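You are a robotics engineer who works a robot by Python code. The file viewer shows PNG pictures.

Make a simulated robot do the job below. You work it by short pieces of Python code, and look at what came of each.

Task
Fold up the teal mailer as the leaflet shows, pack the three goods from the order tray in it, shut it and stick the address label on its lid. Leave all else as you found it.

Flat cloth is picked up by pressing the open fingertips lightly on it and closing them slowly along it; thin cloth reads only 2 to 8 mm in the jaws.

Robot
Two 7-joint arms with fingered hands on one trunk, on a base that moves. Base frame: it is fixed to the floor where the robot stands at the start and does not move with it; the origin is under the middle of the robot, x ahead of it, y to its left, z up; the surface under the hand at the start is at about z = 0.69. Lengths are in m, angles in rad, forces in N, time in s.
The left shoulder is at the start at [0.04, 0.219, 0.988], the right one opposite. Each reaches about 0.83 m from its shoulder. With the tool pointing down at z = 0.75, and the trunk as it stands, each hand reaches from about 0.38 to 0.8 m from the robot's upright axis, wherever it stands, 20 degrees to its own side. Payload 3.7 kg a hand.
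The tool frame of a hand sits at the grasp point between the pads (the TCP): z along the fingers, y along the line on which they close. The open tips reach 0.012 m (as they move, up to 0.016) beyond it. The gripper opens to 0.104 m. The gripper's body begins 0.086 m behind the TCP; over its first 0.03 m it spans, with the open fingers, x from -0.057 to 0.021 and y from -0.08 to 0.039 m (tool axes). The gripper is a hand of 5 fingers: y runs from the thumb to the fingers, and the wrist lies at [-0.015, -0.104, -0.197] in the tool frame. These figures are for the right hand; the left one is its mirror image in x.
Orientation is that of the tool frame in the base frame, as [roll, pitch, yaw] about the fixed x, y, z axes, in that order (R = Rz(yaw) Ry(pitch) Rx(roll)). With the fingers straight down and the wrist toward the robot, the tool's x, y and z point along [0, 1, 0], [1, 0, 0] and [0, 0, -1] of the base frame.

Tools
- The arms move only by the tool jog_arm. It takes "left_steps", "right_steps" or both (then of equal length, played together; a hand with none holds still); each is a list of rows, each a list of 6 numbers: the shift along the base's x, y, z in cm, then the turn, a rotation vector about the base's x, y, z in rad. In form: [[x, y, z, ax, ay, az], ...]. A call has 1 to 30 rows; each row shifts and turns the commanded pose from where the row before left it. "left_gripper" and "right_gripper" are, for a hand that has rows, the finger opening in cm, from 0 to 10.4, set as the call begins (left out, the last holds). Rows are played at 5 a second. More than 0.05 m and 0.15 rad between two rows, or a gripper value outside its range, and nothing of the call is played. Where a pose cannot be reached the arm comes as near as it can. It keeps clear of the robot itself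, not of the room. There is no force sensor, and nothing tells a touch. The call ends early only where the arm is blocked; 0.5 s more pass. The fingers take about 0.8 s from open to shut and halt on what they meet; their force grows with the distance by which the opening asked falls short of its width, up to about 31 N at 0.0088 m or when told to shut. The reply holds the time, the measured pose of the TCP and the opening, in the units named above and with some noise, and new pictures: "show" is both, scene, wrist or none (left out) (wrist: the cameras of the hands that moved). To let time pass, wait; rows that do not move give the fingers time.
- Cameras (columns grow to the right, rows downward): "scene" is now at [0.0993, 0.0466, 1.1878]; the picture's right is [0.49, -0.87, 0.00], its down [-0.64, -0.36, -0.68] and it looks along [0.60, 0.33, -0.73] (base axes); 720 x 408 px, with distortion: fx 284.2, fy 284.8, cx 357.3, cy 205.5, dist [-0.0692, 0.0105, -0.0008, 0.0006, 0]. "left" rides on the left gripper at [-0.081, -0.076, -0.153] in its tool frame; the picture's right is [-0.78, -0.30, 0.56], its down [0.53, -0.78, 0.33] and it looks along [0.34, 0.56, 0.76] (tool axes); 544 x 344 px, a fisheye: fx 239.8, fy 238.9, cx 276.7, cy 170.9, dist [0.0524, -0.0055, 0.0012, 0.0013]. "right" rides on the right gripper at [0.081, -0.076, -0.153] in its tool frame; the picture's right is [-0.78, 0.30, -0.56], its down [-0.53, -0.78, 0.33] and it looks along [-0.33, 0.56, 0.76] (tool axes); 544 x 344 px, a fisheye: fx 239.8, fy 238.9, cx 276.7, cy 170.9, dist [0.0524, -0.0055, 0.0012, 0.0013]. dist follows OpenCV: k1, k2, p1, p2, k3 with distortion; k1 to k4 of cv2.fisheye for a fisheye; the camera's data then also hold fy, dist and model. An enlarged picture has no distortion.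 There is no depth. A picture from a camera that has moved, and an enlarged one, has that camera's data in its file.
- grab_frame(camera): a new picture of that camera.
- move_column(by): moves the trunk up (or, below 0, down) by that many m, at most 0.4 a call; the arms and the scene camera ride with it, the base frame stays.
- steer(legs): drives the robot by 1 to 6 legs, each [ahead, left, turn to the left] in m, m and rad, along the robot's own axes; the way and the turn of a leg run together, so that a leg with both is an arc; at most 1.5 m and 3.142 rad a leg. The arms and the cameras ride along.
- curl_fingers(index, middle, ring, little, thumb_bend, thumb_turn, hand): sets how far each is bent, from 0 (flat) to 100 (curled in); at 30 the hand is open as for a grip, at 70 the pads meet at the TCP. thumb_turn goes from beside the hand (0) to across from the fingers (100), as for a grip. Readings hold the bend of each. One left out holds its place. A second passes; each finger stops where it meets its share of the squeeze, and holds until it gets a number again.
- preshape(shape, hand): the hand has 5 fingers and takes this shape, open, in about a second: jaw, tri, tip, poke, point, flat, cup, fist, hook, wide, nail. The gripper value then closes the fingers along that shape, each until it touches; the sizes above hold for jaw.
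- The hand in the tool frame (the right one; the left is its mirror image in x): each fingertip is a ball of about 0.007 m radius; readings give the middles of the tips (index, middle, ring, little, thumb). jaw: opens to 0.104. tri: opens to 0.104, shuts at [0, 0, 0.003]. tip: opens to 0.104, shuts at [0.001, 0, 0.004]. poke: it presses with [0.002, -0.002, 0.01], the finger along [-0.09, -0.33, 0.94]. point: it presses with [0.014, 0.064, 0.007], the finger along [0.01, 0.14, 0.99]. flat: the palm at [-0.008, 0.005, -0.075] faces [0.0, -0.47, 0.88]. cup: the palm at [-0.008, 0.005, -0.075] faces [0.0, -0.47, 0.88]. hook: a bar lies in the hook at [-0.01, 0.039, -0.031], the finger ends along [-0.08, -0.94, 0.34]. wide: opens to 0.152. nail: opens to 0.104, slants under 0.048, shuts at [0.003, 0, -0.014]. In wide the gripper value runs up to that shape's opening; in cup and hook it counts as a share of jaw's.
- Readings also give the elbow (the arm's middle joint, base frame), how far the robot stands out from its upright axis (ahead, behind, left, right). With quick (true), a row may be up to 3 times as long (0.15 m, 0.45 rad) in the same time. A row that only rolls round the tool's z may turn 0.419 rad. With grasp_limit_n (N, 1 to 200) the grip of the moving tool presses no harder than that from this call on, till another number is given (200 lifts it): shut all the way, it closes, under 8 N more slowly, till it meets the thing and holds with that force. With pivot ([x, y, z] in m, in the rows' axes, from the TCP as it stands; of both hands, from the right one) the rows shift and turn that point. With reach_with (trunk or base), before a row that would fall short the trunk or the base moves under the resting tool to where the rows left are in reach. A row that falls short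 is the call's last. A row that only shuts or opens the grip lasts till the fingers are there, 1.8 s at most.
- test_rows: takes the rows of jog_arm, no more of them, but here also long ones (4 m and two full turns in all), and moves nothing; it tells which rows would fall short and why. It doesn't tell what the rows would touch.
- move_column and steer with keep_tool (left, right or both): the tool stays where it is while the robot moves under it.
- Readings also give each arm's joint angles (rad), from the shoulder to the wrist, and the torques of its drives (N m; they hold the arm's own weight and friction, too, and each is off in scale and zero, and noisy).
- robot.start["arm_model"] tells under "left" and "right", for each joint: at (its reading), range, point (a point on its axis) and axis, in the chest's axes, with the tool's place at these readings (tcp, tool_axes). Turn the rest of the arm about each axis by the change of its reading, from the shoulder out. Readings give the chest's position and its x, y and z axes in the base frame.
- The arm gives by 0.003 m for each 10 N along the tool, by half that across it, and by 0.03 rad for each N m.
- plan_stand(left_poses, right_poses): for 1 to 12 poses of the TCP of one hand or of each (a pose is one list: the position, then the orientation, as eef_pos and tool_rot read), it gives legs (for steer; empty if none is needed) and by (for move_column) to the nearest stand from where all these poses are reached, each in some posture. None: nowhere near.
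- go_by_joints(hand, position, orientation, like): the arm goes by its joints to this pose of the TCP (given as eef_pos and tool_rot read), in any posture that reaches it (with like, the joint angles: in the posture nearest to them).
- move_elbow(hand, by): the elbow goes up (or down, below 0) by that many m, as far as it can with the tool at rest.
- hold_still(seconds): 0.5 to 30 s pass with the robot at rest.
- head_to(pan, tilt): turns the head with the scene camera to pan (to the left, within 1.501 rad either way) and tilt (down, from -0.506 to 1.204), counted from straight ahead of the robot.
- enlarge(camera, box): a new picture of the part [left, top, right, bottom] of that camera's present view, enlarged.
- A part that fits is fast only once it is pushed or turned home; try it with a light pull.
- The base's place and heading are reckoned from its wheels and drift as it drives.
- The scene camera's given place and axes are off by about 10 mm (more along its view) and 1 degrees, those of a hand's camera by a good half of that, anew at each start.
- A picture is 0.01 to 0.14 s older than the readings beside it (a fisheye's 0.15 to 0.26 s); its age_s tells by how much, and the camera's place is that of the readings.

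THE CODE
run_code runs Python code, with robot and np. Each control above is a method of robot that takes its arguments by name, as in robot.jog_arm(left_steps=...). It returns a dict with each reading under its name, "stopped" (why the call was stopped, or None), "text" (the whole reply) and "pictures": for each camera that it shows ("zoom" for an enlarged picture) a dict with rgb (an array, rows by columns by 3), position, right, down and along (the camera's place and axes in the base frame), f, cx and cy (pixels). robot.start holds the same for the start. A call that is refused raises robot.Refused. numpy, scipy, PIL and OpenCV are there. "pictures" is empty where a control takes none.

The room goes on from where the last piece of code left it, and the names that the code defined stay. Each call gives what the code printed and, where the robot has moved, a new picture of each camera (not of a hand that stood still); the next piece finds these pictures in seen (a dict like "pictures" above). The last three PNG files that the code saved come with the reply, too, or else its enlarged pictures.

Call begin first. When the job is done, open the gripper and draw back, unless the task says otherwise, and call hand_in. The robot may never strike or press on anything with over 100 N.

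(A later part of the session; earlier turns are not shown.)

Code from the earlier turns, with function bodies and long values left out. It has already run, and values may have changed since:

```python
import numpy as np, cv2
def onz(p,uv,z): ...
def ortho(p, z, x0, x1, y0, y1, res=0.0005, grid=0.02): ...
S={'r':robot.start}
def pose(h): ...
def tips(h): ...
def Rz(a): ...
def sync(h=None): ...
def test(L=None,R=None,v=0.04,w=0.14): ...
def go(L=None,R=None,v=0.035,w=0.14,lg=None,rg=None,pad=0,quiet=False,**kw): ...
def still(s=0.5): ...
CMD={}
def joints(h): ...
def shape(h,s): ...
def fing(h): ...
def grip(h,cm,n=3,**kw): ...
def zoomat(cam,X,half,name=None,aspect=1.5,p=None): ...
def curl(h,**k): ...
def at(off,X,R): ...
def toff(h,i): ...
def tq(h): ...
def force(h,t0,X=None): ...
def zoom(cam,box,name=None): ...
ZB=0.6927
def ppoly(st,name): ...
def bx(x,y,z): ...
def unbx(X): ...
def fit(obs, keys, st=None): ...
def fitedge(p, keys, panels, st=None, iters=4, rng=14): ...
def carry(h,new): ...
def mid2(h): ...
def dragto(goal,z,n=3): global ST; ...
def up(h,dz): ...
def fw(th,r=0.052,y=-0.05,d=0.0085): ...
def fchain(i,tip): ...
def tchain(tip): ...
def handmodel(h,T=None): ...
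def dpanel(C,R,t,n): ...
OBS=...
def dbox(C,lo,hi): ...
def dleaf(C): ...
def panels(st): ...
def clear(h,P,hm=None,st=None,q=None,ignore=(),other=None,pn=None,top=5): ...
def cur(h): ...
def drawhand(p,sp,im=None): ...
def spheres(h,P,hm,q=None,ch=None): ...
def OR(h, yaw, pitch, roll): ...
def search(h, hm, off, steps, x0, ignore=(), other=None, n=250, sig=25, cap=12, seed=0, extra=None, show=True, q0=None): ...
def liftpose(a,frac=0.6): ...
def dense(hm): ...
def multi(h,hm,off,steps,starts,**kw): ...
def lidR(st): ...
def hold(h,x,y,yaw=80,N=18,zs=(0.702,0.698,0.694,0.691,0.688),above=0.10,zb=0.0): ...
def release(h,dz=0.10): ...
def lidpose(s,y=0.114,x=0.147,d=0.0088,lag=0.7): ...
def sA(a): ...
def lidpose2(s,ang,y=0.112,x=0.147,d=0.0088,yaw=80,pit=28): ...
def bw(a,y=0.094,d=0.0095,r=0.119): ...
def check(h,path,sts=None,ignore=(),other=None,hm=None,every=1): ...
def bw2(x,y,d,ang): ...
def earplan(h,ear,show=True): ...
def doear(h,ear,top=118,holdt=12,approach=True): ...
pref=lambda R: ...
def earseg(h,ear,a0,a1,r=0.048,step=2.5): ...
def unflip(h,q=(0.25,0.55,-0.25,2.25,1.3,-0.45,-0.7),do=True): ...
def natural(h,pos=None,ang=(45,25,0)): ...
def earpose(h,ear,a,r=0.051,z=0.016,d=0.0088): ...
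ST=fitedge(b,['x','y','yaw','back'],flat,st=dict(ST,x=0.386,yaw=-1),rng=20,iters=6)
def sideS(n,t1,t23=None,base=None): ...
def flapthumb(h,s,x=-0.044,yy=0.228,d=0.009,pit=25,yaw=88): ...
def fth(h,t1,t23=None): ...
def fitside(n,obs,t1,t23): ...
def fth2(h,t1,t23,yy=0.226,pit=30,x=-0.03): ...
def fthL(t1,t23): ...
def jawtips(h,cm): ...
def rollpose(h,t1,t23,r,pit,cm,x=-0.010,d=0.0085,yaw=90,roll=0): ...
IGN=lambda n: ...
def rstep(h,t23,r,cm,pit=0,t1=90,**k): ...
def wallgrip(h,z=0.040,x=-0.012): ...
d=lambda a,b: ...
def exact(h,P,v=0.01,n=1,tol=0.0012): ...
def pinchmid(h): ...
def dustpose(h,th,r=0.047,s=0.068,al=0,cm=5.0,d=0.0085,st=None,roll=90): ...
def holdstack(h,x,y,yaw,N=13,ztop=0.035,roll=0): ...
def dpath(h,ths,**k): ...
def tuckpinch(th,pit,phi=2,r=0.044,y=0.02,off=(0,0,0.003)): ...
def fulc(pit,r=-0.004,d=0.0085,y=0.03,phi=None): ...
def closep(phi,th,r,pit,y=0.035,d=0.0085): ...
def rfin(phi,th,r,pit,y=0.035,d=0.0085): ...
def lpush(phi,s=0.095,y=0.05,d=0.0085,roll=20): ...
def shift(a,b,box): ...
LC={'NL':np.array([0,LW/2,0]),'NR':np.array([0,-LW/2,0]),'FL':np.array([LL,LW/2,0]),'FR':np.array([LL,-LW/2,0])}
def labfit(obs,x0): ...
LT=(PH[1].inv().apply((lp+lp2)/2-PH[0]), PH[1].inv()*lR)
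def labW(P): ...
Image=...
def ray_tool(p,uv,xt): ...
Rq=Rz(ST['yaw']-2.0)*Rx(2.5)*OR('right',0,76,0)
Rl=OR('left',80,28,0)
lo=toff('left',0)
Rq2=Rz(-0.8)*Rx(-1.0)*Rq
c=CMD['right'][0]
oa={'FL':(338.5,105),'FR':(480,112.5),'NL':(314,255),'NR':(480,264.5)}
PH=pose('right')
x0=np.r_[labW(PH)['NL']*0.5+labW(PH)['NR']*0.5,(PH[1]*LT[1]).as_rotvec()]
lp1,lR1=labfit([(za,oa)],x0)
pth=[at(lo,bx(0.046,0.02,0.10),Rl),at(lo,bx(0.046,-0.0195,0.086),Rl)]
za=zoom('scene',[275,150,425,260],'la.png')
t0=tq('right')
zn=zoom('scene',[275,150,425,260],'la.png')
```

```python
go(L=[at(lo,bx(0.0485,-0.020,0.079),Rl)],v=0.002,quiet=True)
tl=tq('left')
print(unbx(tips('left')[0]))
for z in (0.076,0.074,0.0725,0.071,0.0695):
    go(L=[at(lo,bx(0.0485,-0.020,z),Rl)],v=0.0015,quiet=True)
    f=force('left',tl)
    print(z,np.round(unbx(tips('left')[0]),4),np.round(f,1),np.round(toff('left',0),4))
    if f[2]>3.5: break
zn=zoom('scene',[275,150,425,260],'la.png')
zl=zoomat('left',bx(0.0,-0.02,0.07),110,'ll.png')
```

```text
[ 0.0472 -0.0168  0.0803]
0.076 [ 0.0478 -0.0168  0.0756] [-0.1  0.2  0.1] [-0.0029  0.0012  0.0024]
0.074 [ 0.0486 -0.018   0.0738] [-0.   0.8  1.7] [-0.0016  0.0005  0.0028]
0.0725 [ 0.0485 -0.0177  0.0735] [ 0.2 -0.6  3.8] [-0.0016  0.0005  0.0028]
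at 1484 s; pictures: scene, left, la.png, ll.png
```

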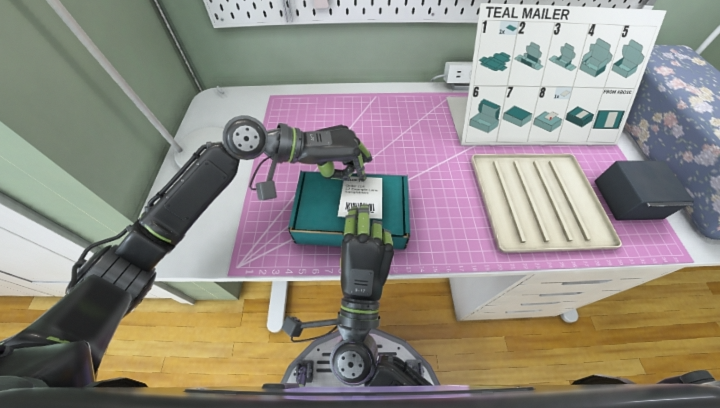

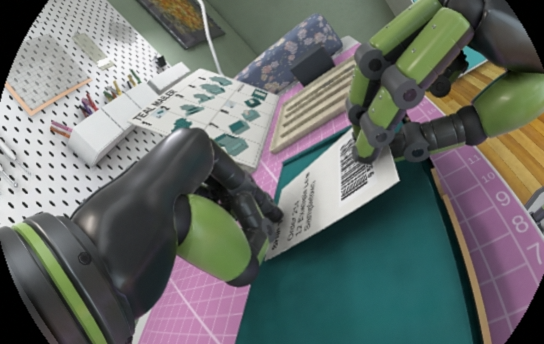

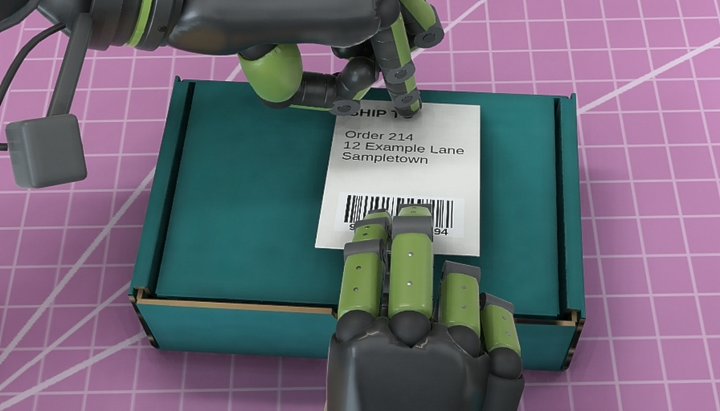

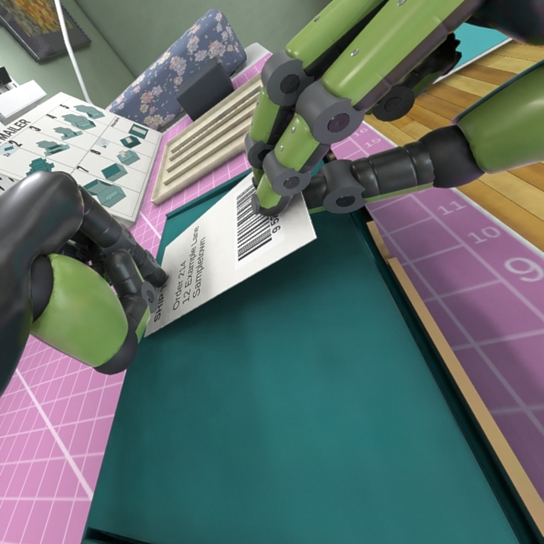

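```python
go(L=[at(lo,bx(0.0485,-0.020,0.0712),Rl)],v=0.0015,quiet=True)
curl('right',index=55,middle=55)
print(np.round([unbx(t) for t in tips('right')],4)); print(force('left',tl))
zn2=zoom('scene',[275,150,425,260],'la.png')
zl=zoomat('left',bx(0.0,-0.02,0.07),110,'ll.png')
```

```text
right fingers open 0.0085 bend [62.0, 63.0, 100.0, 100.0, 70.0, 100.0] tips [[0.0113, 0.0179, 0.0044], [-0.0067, 0.0169, 0.004], [-0.0263, -0.0034, -0.0662], [-0.0369, -0.006, -0.071], [0.0011, -0.0034, 0.0031]]
[[-0.0381 -0.0086  0.1072]
 [-0.0395 -0.0266  0.1059]
 [-0.1132 -0.043   0.1025]
 [-0.119  -0.0534  0.1008]
 [-0.0448 -0.0181  0.0866]]
[0.5527 0.1277 5.836 ]
at 1486 s; pictures: scene, right, la.png, ll.png
```

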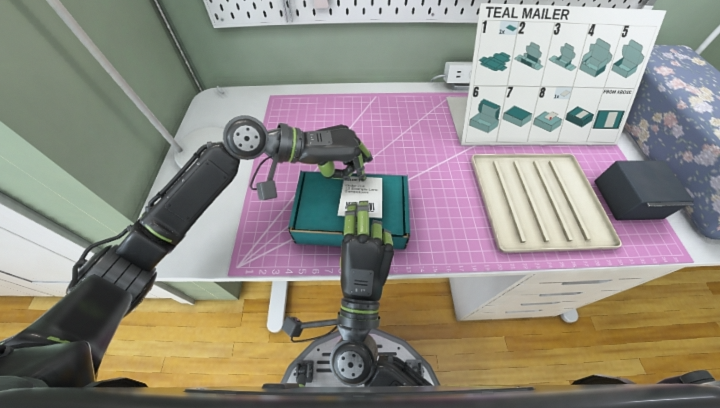

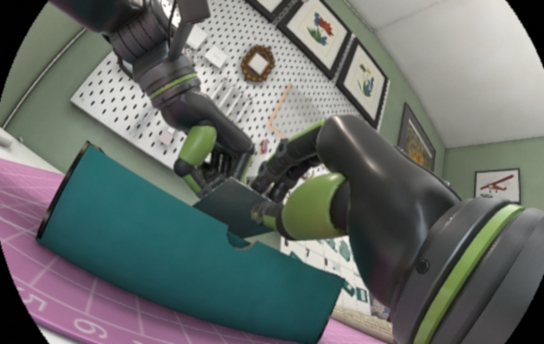

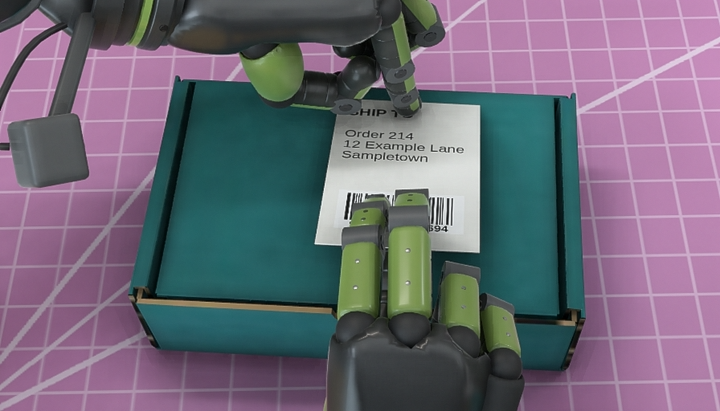

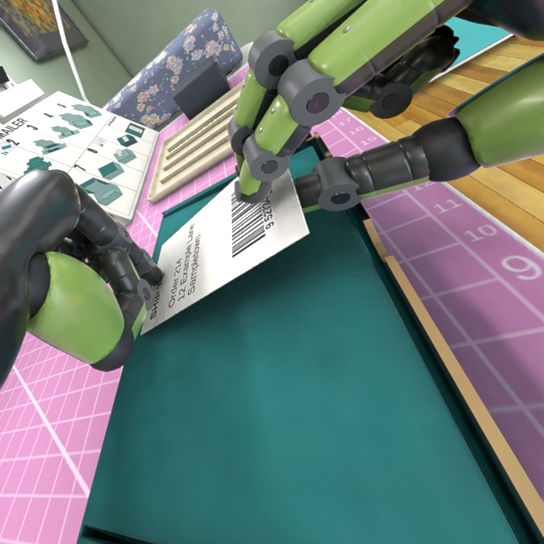

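```python
c=CMD['right'][0]
d=Rz(ST['yaw']).apply([-1,0,0])
pth=[(c+d*0.034,Rq2)]
assert test(R=pth).startswith('every')
go(R=[(c+d*0.012,Rq2)],v=0.0015)
z_a=zoomat('left',bx(0.0,-0.02,0.07),110,'l0.png')
go(R=pth,L=[at(lo,bx(0.0485,-0.020,0.0702),Rl)],v=0.0015)
print(np.round(unbx(tips('left')[0]),4),force('left',tl))
zn2=zoom('scene',[275,150,425,260],'la.png')
zl=zoomat('left',bx(0.0,-0.02,0.07),110,'ll.png')
```

```text
right pos [ 0.4177 -0.0041  0.7841] err mm [-0.4 -0.5 -0.1] rot err [-0.002  0.001  0.007] open 0.016
left pos [ 0.5294 -0.0063  0.7679] err mm [ 2.3 -0.1  3.3] rot err [-0.003 -0.008  0.001] open 0.0
right pos [ 0.3951 -0.0026  0.7848] err mm [-1.  -0.5  0.6] rot err [-0.002 -0.001  0.002] open 0.0157
[ 0.0497 -0.0177  0.073 ] [0.9836 0.0667 5.4749]
at 1491 s; pictures: scene, right, l0.png, la.png, ll.png
```

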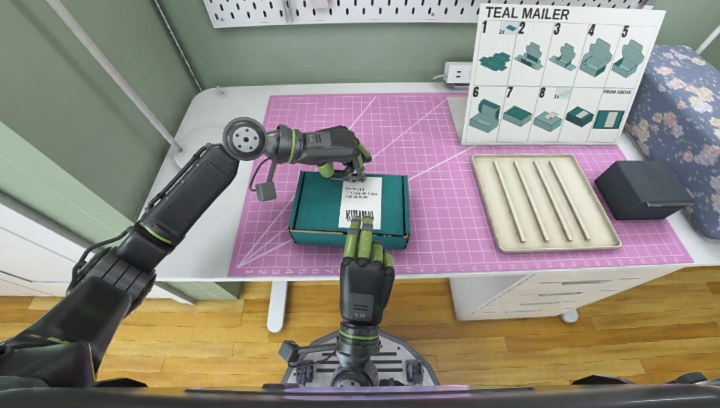

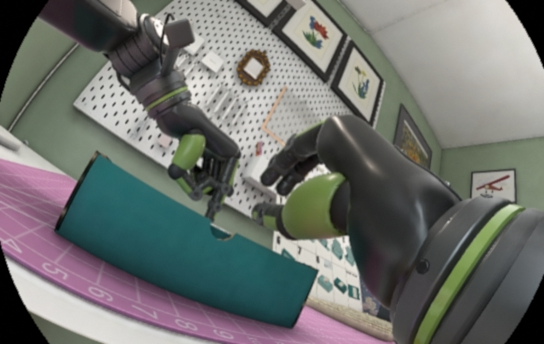

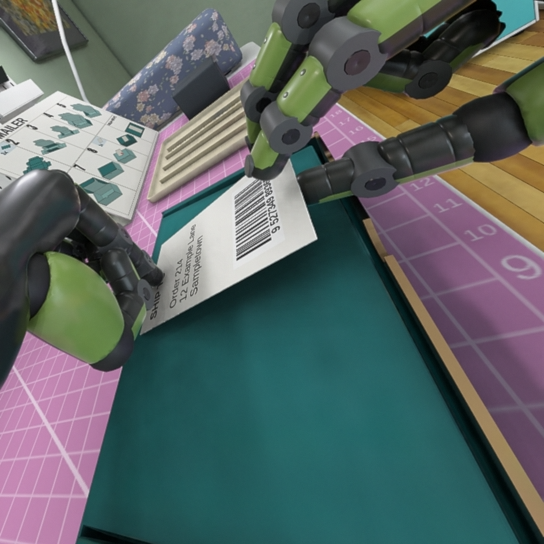

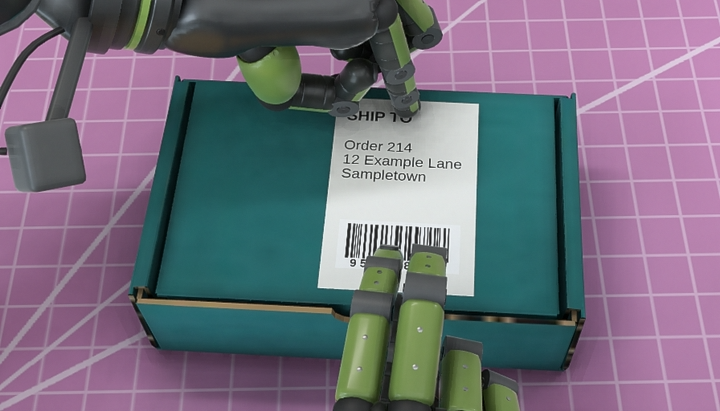

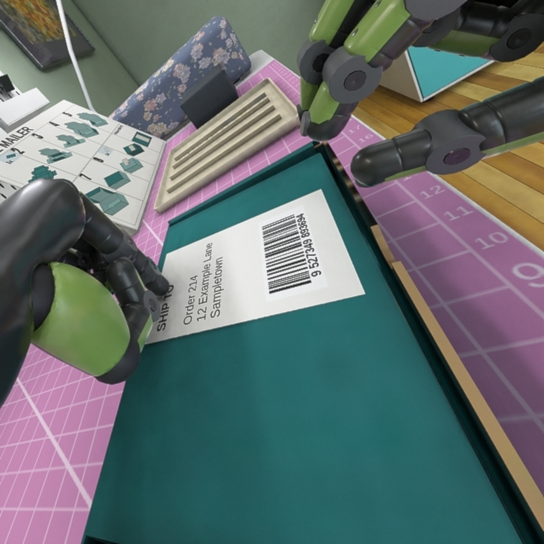

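```python
pth=[(bx(-0.082,-0.03,0.125),Rq2),(np.array([0.47,-0.15,0.83]),Rq),(np.array([0.48,-0.27,0.84]),Rq)]
t=test(R=pth); print(t[:60]); assert t.startswith('every')
go(R=pth,v=0.02)
go(L=[at(lo,bx(0.0485,-0.020,0.0675),Rl)],v=0.0015,quiet=True)
still(1.0)
print(np.round(unbx(tips('left')[0]),4),force('left',tl))
zp=zoom('scene',[275,150,425,260],'la.png')
print([np.round(unbx(onz(zp,uv,ZB+0.062)),4) for uv in ((478,103),(318,288),(473,296))])
```

```text
every row is in reach
right fingertips at the last pose, as 
right pos [ 0.478  -0.2714  0.8428] err mm [-2.  -1.4  2.8] rot err [ 0.002 -0.002  0.002] open 0.0157
[ 0.0492 -0.0178  0.0707] [ 0.0486  0.7899 10.0915]
[array([[ 0.058 , -0.0579,  0.062 ]]), array([[-0.0595,  0.0178,  0.062 ]]), array([[-0.0597, -0.0571,  0.062 ]])]
at 1497 s; pictures: scene, right, la.png
```

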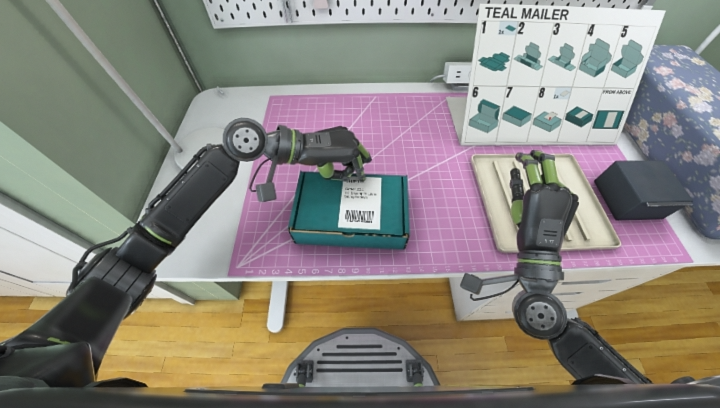

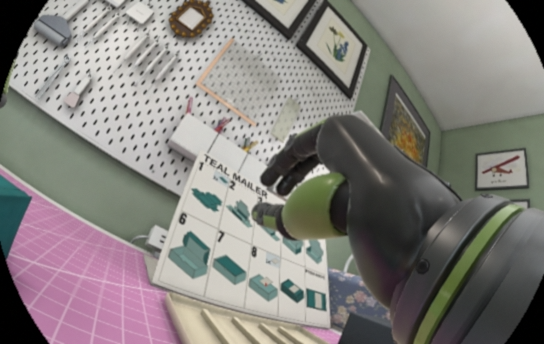

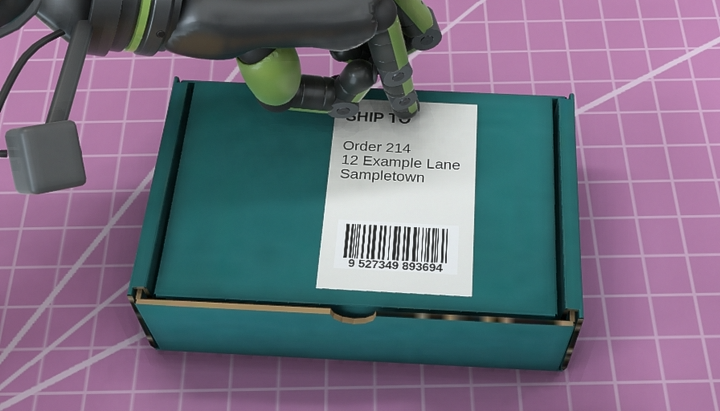

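```python
def press(x,y,F=7.0,zmin=0.064,dw=0.6):
    P=lambda z: at(lo,bx(x,y,z),Rl)
    pth=[P(0.081),P(0.076)]
    assert test(L=pth+[P(zmin)]).startswith('every')
    go(L=[P(0.081)],v=0.012,quiet=True)
    go(L=[P(0.076)],v=0.003,quiet=True)
    t=tq('left'); log=[]
    for z in (0.071,0.069,0.0675,0.066,0.0645):
        if z<zmin: break
        go(L=[P(z)],v=0.0025,quiet=True)
        f=force('left',t); log.append((z,round(float(unbx(tips('left')[0])[2]),4),round(float(f[2]),1)))
        if f[2]>F: break
    still(dw)
    print((x,y),np.round(unbx(tips('left')[0]),4),log)
    go(L=[P(0.082)],v=0.005,quiet=True)
go(L=[at(lo,bx(0.0485,-0.020,0.082),Rl)],v=0.004,quiet=True)
for x in (0.022,0.0,-0.024,-0.047):
    press(x,-0.0205)
zp2=zoom('scene',[275,150,425,260],'la.png')
zl=zoomat('left',bx(0.0,-0.02,0.07),130,'ll.png')
```

```text
(0.022, -0.0205) [ 0.0219 -0.019   0.0722] [(0.071, 0.0713, 2.0), (0.069, 0.071, 3.6), (0.0675, 0.0719, 6.5), (0.066, 0.0706, 7.5)]
(0.0, -0.0205) [-0.0009 -0.0172  0.0698] [(0.071, 0.0701, 0.0), (0.069, 0.07, 3.2), (0.0675, 0.0698, 5.5), (0.066, 0.0697, 8.9)]
(-0.024, -0.0205) [-0.0242 -0.0186  0.0681] [(0.071, 0.0704, -0.3), (0.069, 0.0703, 0.3), (0.0675, 0.0699, 1.8), (0.066, 0.0688, 5.1), (0.0645, 0.0699, 8.7)]
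(-0.047, -0.0205) [-0.0459 -0.0202  0.0668] [(0.071, 0.071, -1.7), (0.069, 0.0686, 1.0), (0.0675, 0.0684, 1.5), (0.066, 0.0676, 4.1), (0.0645, 0.0681, 5.8)]
at 1522 s; pictures: scene, left, la.png, ll.png
```

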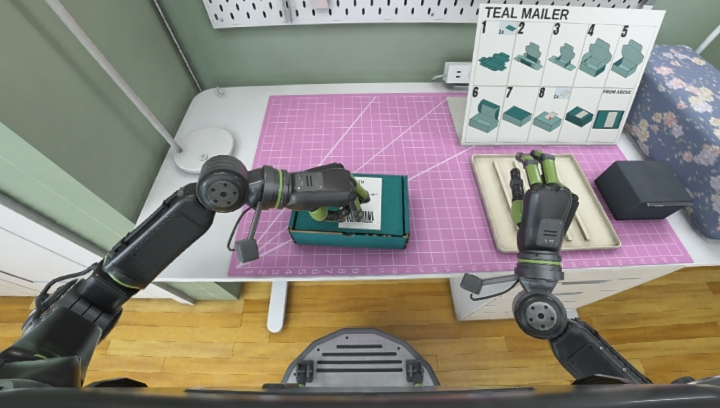

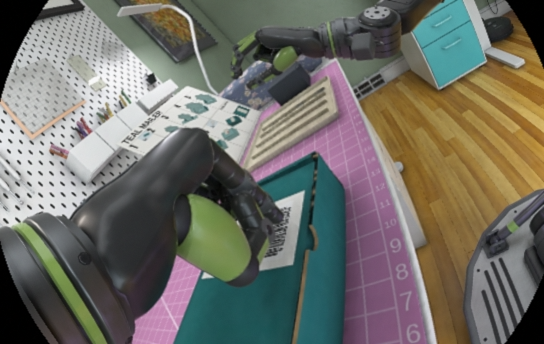

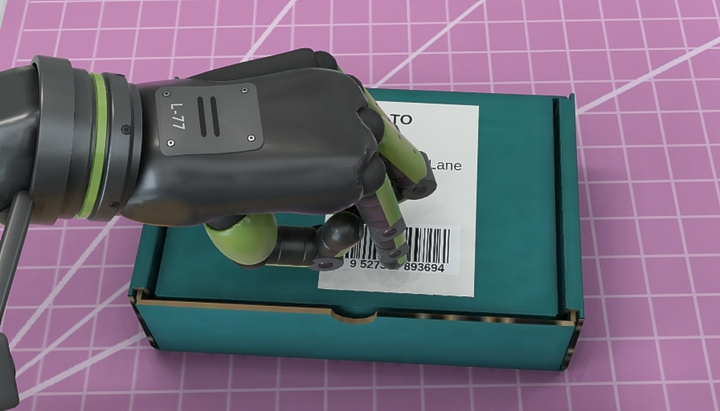

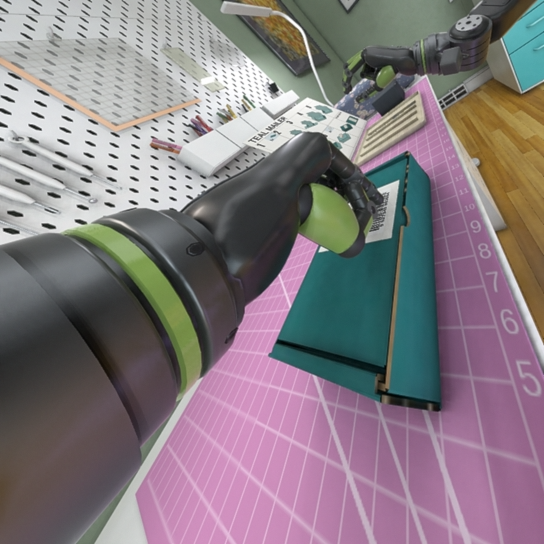

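```python
for x,y in ((-0.047,-0.049),(-0.016,-0.049),(0.016,-0.049),(0.047,-0.049),(0.047,0.007),(0.016,0.007),(-0.016,0.007),(-0.047,0.007)):
    press(x,y,dw=0.5)
go(L=[at(lo,bx(-0.02,0.06,0.11),Rl)],v=0.015)
zp2=zoom('scene',[275,150,425,260],'la.png')
zl=zoomat('left',bx(-0.01,-0.02,0.06),80,'ll.png')
```

```text
(-0.047, -0.049) [-0.0487 -0.0476  0.0683] [(0.071, 0.0696, 0.1), (0.069, 0.0696, 1.5), (0.0675, 0.0686, 3.0), (0.066, 0.0674, 4.9), (0.0645, 0.0683, 8.6)]
(-0.016, -0.049) [-0.0151 -0.0473  0.0715] [(0.071, 0.0695, -0.4), (0.069, 0.0688, 2.9), (0.0675, 0.069, 4.4), (0.066, 0.071, 4.8), (0.0645, 0.0713, 10.4)]
(0.016, -0.049) [ 0.0152 -0.0479  0.0709] [(0.071, 0.0709, -0.4), (0.069, 0.0712, 2.0), (0.0675, 0.0711, 4.9), (0.066, 0.071, 6.9), (0.0645, 0.0708, 9.4)]
(0.047, -0.049) [ 0.0479 -0.0486  0.0709] [(0.071, 0.0705, 0.9), (0.069, 0.0711, 4.2), (0.0675, 0.0704, 5.4), (0.066, 0.0697, 8.5)]
(0.047, 0.007) [0.0484 0.0094 0.0706] [(0.071, 0.0708, 3.0), (0.069, 0.0701, 5.5), (0.0675, 0.0705, 8.1)]
(0.016, 0.007) [0.0161 0.0081 0.0697] [(0.071, 0.0719, 1.7), (0.069, 0.0708, 2.2), (0.0675, 0.0707, 4.1), (0.066, 0.0698, 7.5)]
(-0.016, 0.007) [-0.0146  0.0083  0.0678] [(0.071, 0.0705, 0.0), (0.069, 0.0702, -0.1), (0.0675, 0.0697, 1.9), (0.066, 0.069, 4.0), (0.0645, 0.0676, 6.4)]
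(-0.047, 0.007) [-0.0482  0.011   0.0674] [(0.071, 0.0702, 0.3), (0.069, 0.0689, 0.3), (0.0675, 0.0669, 2.2), (0.066, 0.0665, 4.4), (0.0645, 0.0674, 6.8)]
left pos [0.4659 0.0787 0.8058] err mm [2.1 0.7 1.4] rot err [ 0.001 -0.007 -0.001] open 0.0
at 1573 s; pictures: scene, left, la.png, ll.png
```

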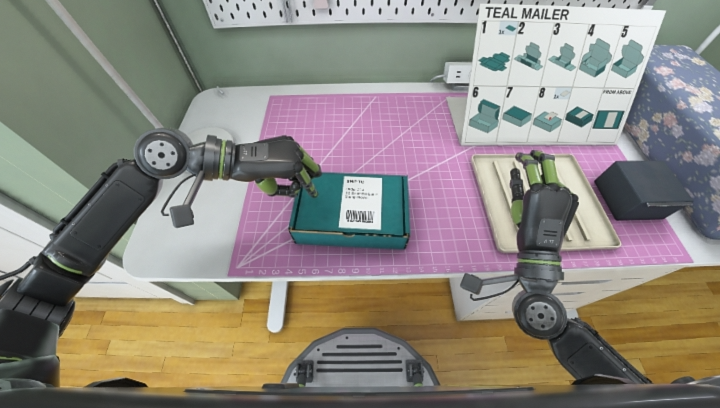

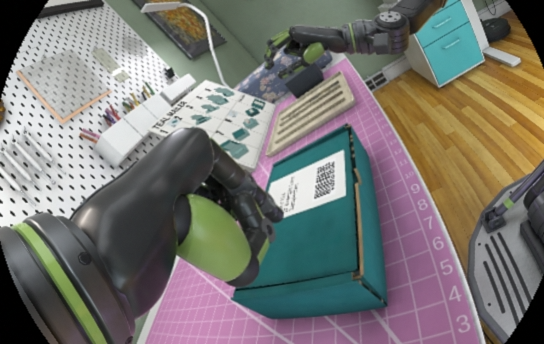

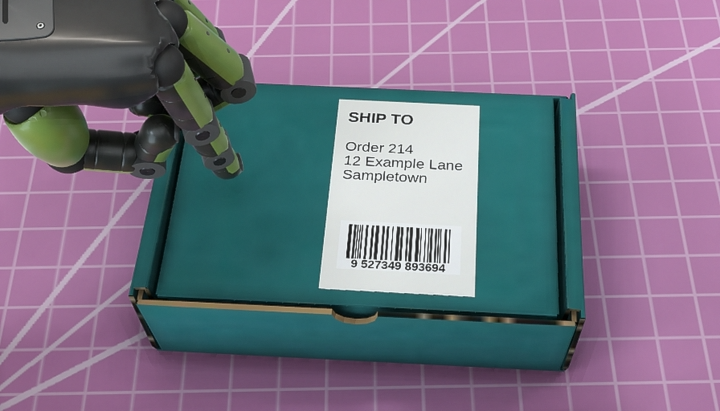

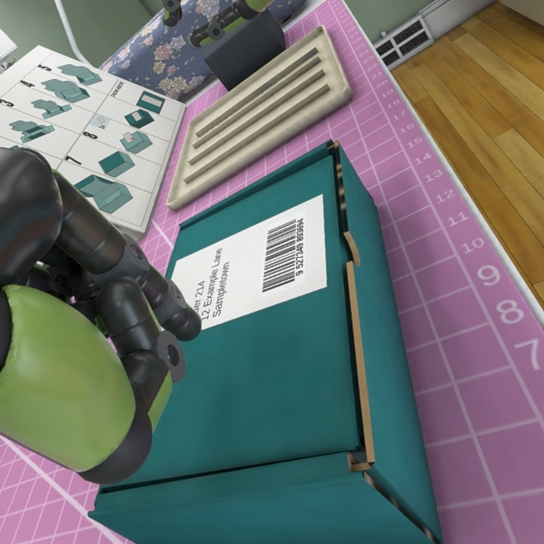

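```python
Rk=OR('left',80,40,0)
P=lambda x,y,z: at(lo,bx(x,y,z),Rk)
pth=[P(-0.02,-0.01,0.09),P(-0.02,-0.01,0.076),P(-0.02,-0.01,0.064),P(-0.02,0.005,0.064)]
assert test(L=pth).startswith('every')
go(L=pth[:1],v=0.012,quiet=True); go(L=pth[1:2],v=0.003,quiet=True)
t=tq('left')
for z in (0.071,0.069,0.0675,0.066,0.0645,0.063):
    go(L=[P(-0.02,-0.01,z)],v=0.002,quiet=True)
    f=force('left',t); print(z,np.round(unbx(tips('left')[0]),4),np.round(f,1))
    if f[2]>3.5: break
zs0=zoom('scene',[275,150,425,260],'s0.png')
go(L=[P(-0.02,0.004,z)],v=0.0015,quiet=True)
print(np.round(unbx(tips('left')[0]),4),np.round(force('left',t),1))
zs1=zoom('scene',[275,150,425,260],'s1.png')
print('label corner',shift(zs0,zs1,(430,260,510,310)),'box corner',shift(zs0,zs1,(520,280,610,380)),'mat',shift(zs0,zs1,(600,150,720,350)))
```

```text
0.071 [-0.0205 -0.0091  0.071 ] [-0.1  0.6  0.1]
0.069 [-0.0214 -0.0088  0.0691] [-0.   0.1  1.4]
0.0675 [-0.0207 -0.0085  0.0684] [-0.  -0.6  3.6]
[-0.0205  0.0064  0.0685] [ 1.6 -5.2  1.2]
label corner [-1.  -0.1] box corner [-0.9  0. ] mat [0.1 0. ]
at 1580 s; pictures: scene, left, s0.png, s1.png
```

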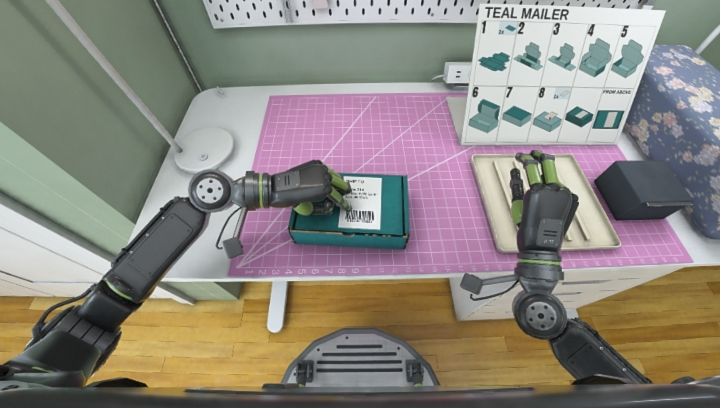

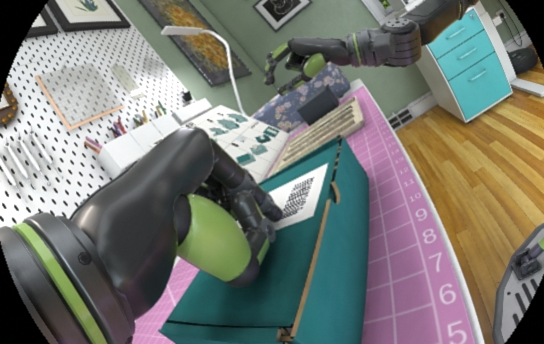

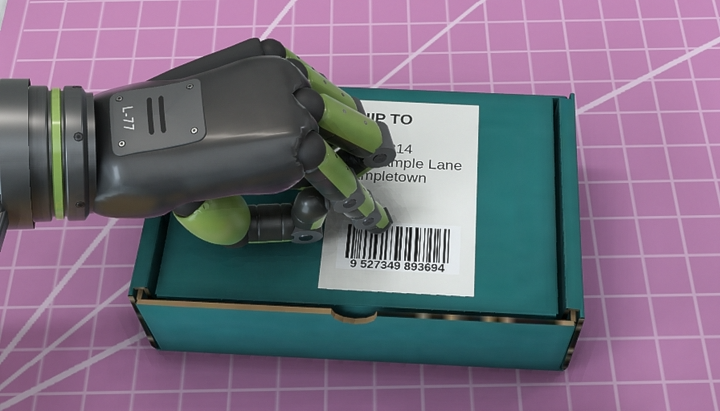

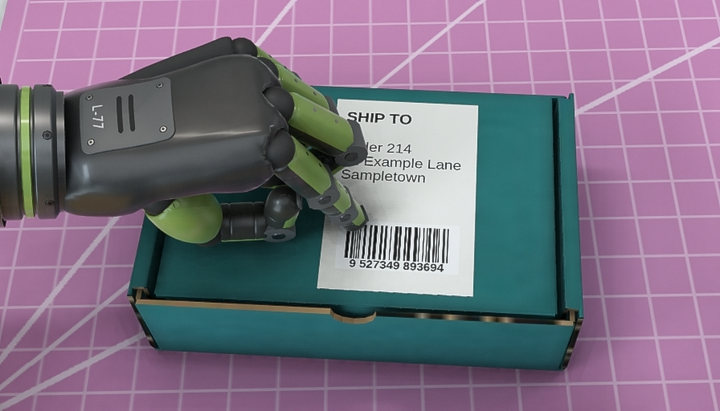

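```python
go(L=[P(-0.02,0.004,0.085)],v=0.004,quiet=True)
Q=lambda x,y,z: at(lo,bx(x,y,z),Rl)
zc=lambda x: 0.0660+x*0.030
for i,y in enumerate((-0.021,-0.036,-0.051,-0.006,0.009)):
    xa,xb=(0.049,-0.050) if i%2==0 else (-0.050,0.049)
    pth=[Q(xa,y,0.084),Q(xa,y,zc(xa)),Q(xb,y,zc(xb)),Q(xb,y,0.084)]
    assert test(L=pth).startswith('every')
    go(L=pth[:1],v=0.012,quiet=True); t=tq('left')
    go(L=pth[1:2],v=0.004,quiet=True); f0=force('left',t)
    go(L=pth[2:3],v=0.006,quiet=True); f1=force('left',t)
    tp=unbx(tips('left')[0])
    go(L=pth[3:],v=0.005,quiet=True)
    zz=zoom('scene',[275,150,425,260],'s1.png')
    sh=shift(zs1,zz,(520,280,610,380))
    print(y,np.round(f0,1),np.round(f1,1),np.round(tp,4),'box shift px',sh)
    if np.abs(sh).max()>6: break
go(L=[at(lo,bx(0.0,0.06,0.125),Rl)],v=0.015)
zp2=zoom('scene',[275,150,425,260],'la.png')
```

```text
-0.021 [-0.2  0.9  5.9] [ 4.2 -0.2 11. ] [-0.0497 -0.0134  0.0685] box shift px [0.1 0.2]
-0.036 [1.2 1.4 7.2] [ 2.1 -2.1  5.5] [ 0.0439 -0.0298  0.0721] box shift px [  2.3 -27. ]
left pos [0.4847 0.0773 0.8215] err mm [0.9 0.6 2.1] rot err [ 0.005 -0.004 -0.005] open 0.0
at 1600 s; pictures: scene, left, s1.png, la.png
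```

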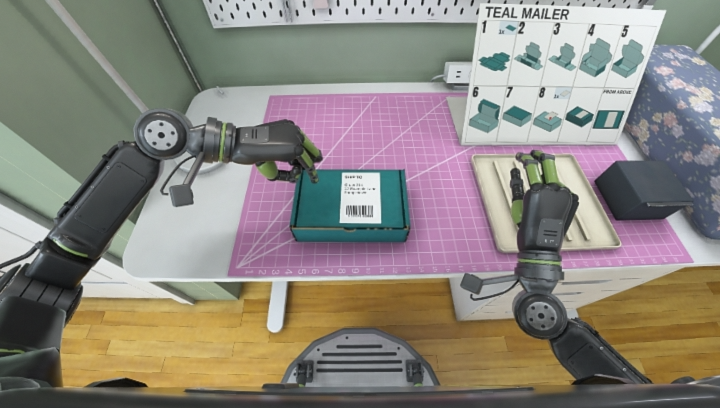

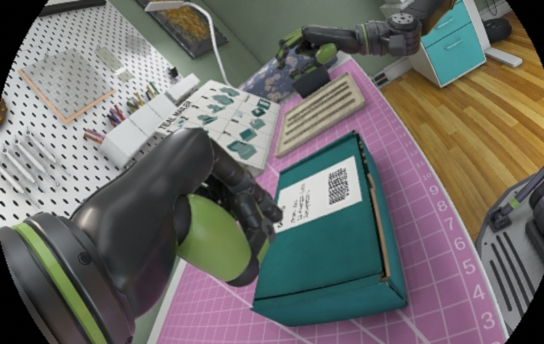

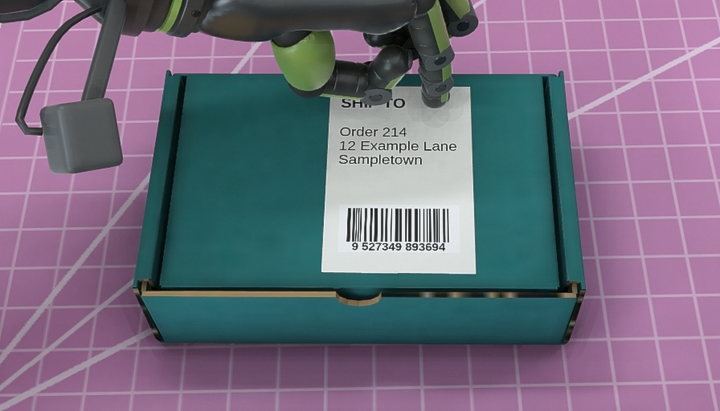

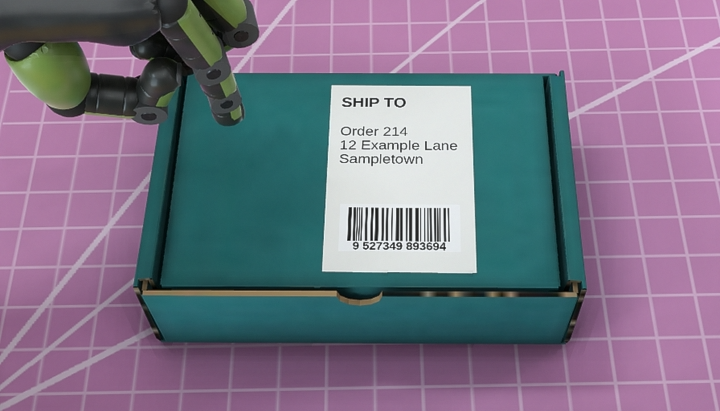

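```python
pth=[at(lo,np.array([0.48,0.17,0.83]),Rl)]
assert test(L=pth).startswith('every')
go(L=pth,v=0.02)
still(1.0)
zq=zoom('scene',[275,150,425,260],'la.png')
o=ortho(zq,ZB+0.062,0.40,0.57,-0.11,0.135,res=0.0003,grid=0.02)
Image.fromarray(o).save('ob.png')
zl=zoomat('left',bx(0.0,0.02,0.05),70,'ll.png')
```

```text
left pos [0.4823 0.1741 0.8309] err mm [ 1.5 -0.8 -0.8] rot err [ 0.005 -0.002 -0.006] open 0.0
at 1603 s; pictures: scene, left, la.png, ob.png, ll.png
```

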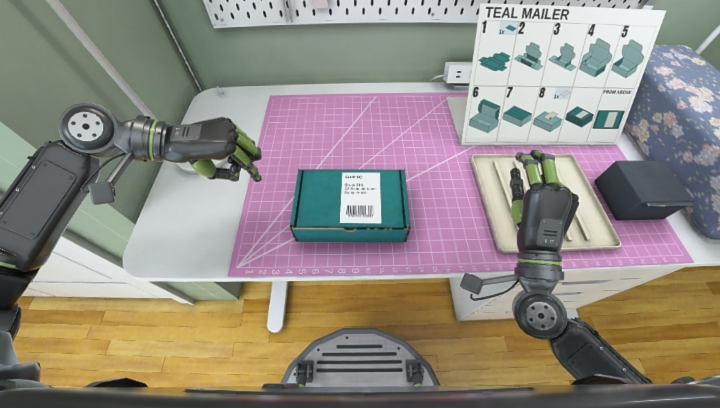

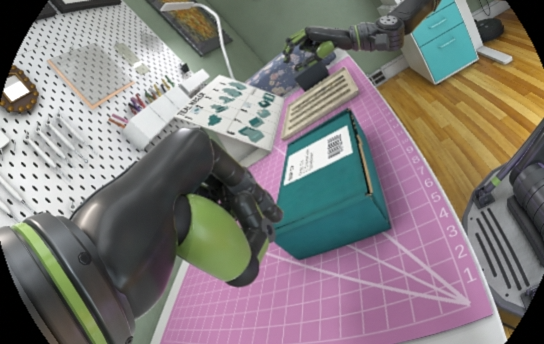

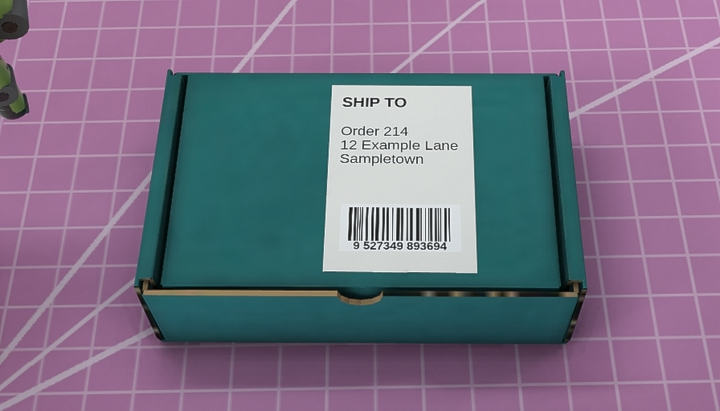

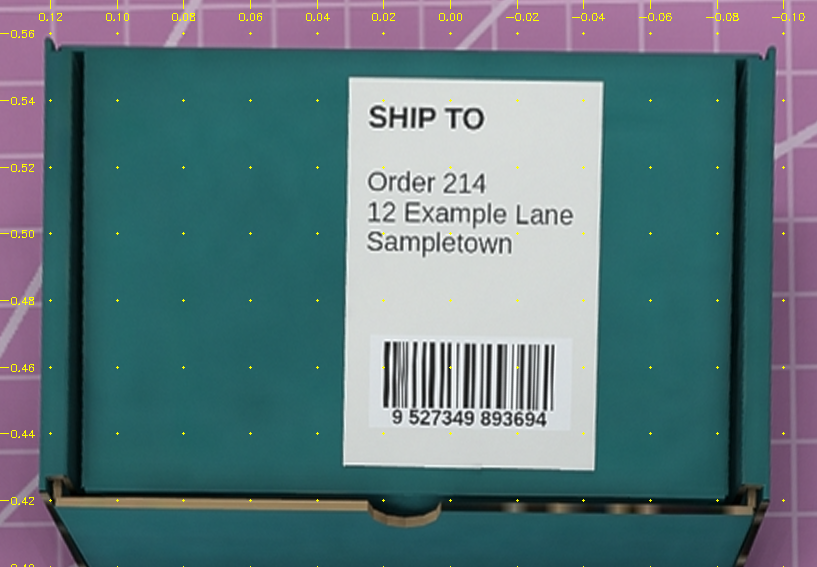

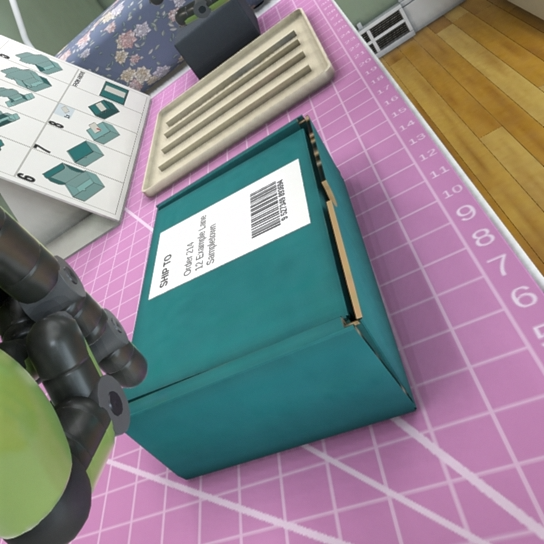

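```python
ST['x'],ST['y'],ST['yaw']=0.4892,0.0128,-0.8
print(OBS)
print(S['r'].get('left',{}).keys() if isinstance(S['r'].get('left',None),dict) else list(S['r'].keys()))
sync()
pl=[(np.array([0.45,0.25,0.87]),OR('left',55,35,0))]
pr=[(np.array([0.47,-0.33,0.86]),OR('right',0,76,0))]
t=test(L=pl,R=pr); print(t)
if t.startswith('every'):
    go(L=pl,R=pr,v=0.02,w=0.08)
    shape('left','jaw'); shape('right','jaw')
    grip('left',10.4,grasp_limit_n=200); grip('right',10.4,grasp_limit_n=200)
print(joints('left'),joints('right'))
```

```text
{'table': ([0.352, -0.95, 0.66], [0.98, 0.5, 0.692]), 'tray': ([0.39, -0.54, 0.69], [0.645, -0.266, 0.708]), 'label': ([0.465, -0.68, 0.69], [0.575, -0.56, 0.765]), 'lampbase': ([0.59, 0.3, 0.69], [0.75, 0.46, 0.712]), 'stem': ([0.645, 0.41, 0.69], [0.685, 0.49, 1.33]), 'closet': ([0.46, 0.49, 0], [1, 1.5, 2]), 'cover': ([0.42, -1.0, 0.69], [0.9, -0.7, 0.93]), 'drawers': ([0.36, -0.75, 0.0], [0.9, -0.25, 0.66])}
['stopped', 'text', 't', 'left_eef_pos', 'left_tool_rot', 'left_opening', 'left_shape', 'left_bend', 'left_fingertips', 'left_joint angles', 'left_joint torques', 'left_elbow', 'right_eef_pos', 'right_tool_rot', 'right_opening', 'right_shape', 'right_bend', 'right_fingertips', 'right_joint angles', 'right_joint torques', 'right_elbow', 'trunk travel left (down, up)', 'robot x, y, heading', 'stands out', 'chest position', 'chest axes', 'head pan, tilt', 'pictures']
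every row is in reach
left fingertips at the last pose, as now bent (base frame): [[0.318, 0.899, 0.87], [0.303, 0.93, 0.908], [0.308, 0.947, 0.913], [0.314, 0.958, 0.917], [0.295, 0.916, 0.903]]
right fingertips at the last pose, as now bent (base frame): [[0.449, 0.343, 0.882], [0.452, 0.326, 0.882], [0.381, 0.298, 0.869], [0.377, 0.286, 0.869], [0.442, 0.337, 0.853]]
left pos [0.4501 0.2484 0.8708] err mm [ 0.1 -1.6  0.8] rot err [-0.003 -0.004  0.004] open 0.0
right pos [ 0.4696 -0.3312  0.8584] err mm [-0.4 -1.2 -1.6] rot err [-0.001 -0.003  0.004] open 0.0157
left jaw open 0.094 bend [32.0, 35.0, 37.0, 41.0, 32.0, 100.0] tips [[-0.0054, 0.0573, 0.003], [0.0113, 0.0515, 0.0042], [0.0269, 0.0508, 0.0018], [0.0433, 0.0467, -0.0151], [-0.0002, -0.0566, 0.0023]]
right jaw open 0.0948 bend [32.0, 31.0, 33.0, 44.0, 34.0, 98.0] tips [[0.0058, 0.0578, 0.0032], [-0.0114, 0.0571, 0.0035], [-0.0279, 0.0553, 0.001], [-0.0432, 0.0449, -0.0134], [-0.0006, -0.0571, 0.0023]]
left jaw open 0.1016 bend [30.0, 30.0, 31.0, 31.0, 30.0, 97.0] tips [[-0.0053, 0.0599, 0.0024], [0.0106, 0.0592, 0.004], [0.0273, 0.059, -0.0003], [0.0435, 0.0572, -0.0187], [0.0003, -0.0592, 0.0019]]
right jaw open 0.0976 bend [30.0, 30.0, 30.0, 33.0, 34.0, 97.0] tips [[0.0058, 0.0578, 0.0032], [-0.0115, 0.0587, 0.0037], [-0.0275, 0.0588, 0.0001], [-0.0423, 0.0543, -0.0165], [0.0004, -0.0597, 0.0014]]
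[-0.459  1.133  0.529  2.204  2.073 -0.794 -0.827] [-0.777  1.049  0.038  2.285  1.47   0.911 -0.777]
at 1610 s; pictures: scene, right, left
```

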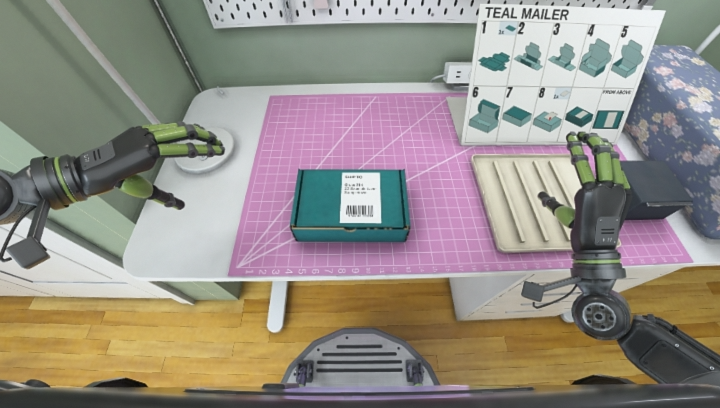

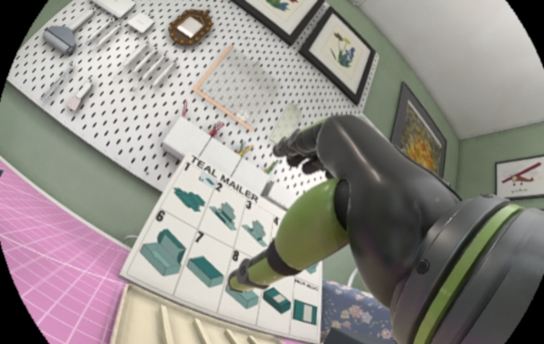

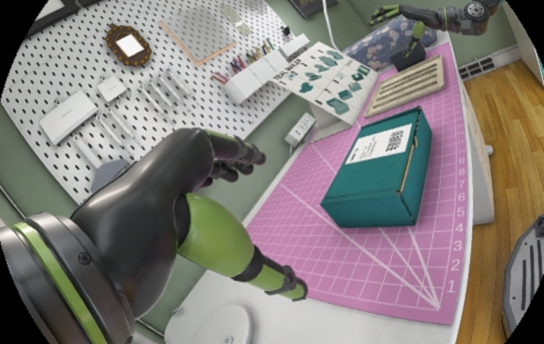

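```python
r=robot.move_column(by=0.08); print(r['stopped'])
still(1.0); sync()
e0=zoomat('scene',bx(0,0,0.04),65,'e0.png')
still(20.0)
e1=zoomat('scene',bx(0,0,0.04),65,'e1.png')
print(shift(e0,e1,(200,100,520,380)), np.abs(e0['rgb'].astype(int)-e1['rgb'].astype(int)).mean())
zl=zoomat('left',bx(0.0,0.0,0.04),55,'ll.png')
print(pose('left')[0],pose('right')[0])
sp=robot.start['pictures']['scene']; Image.fromarray(sp['rgb']).save('start.png')
```

```text
None
[-0. -0.] 0.8090553753266648
[0.4498 0.2485 0.9505] [ 0.4712 -0.3325  0.9367]
at 1639 s; pictures: scene, right, left, e1.png, ll.png, start.png
```

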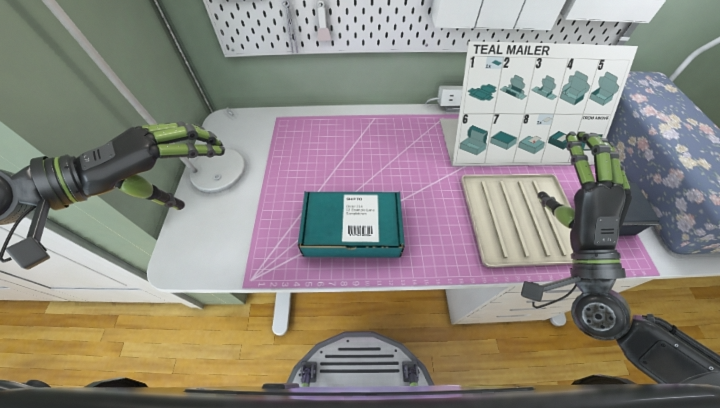

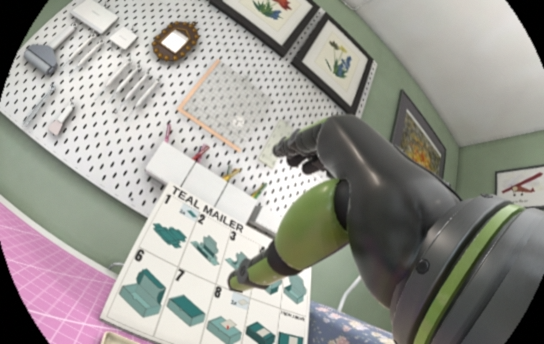

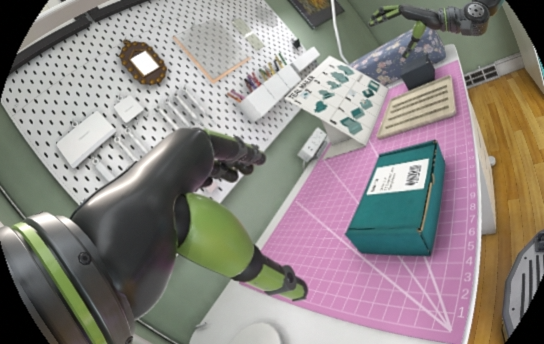

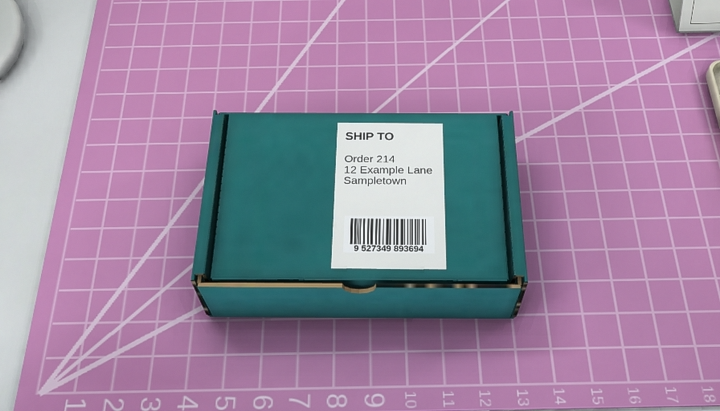

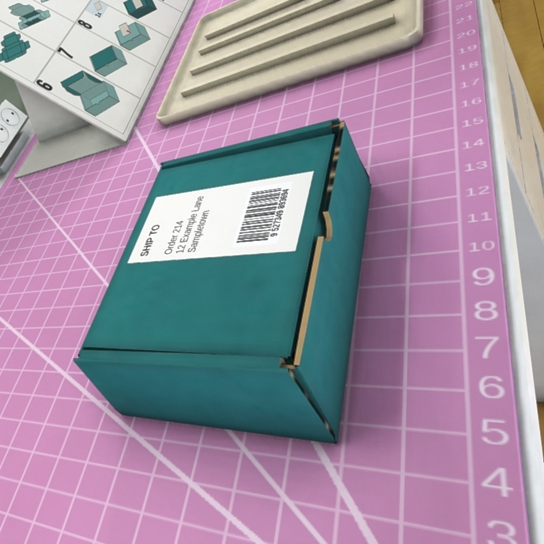

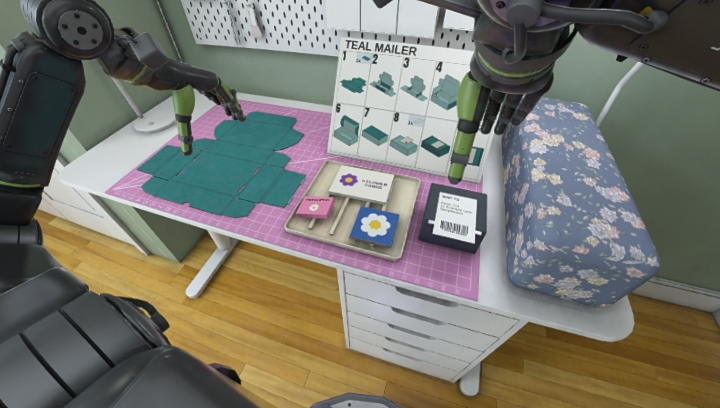

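Request:
hand_in()

```text
Handed in.
```

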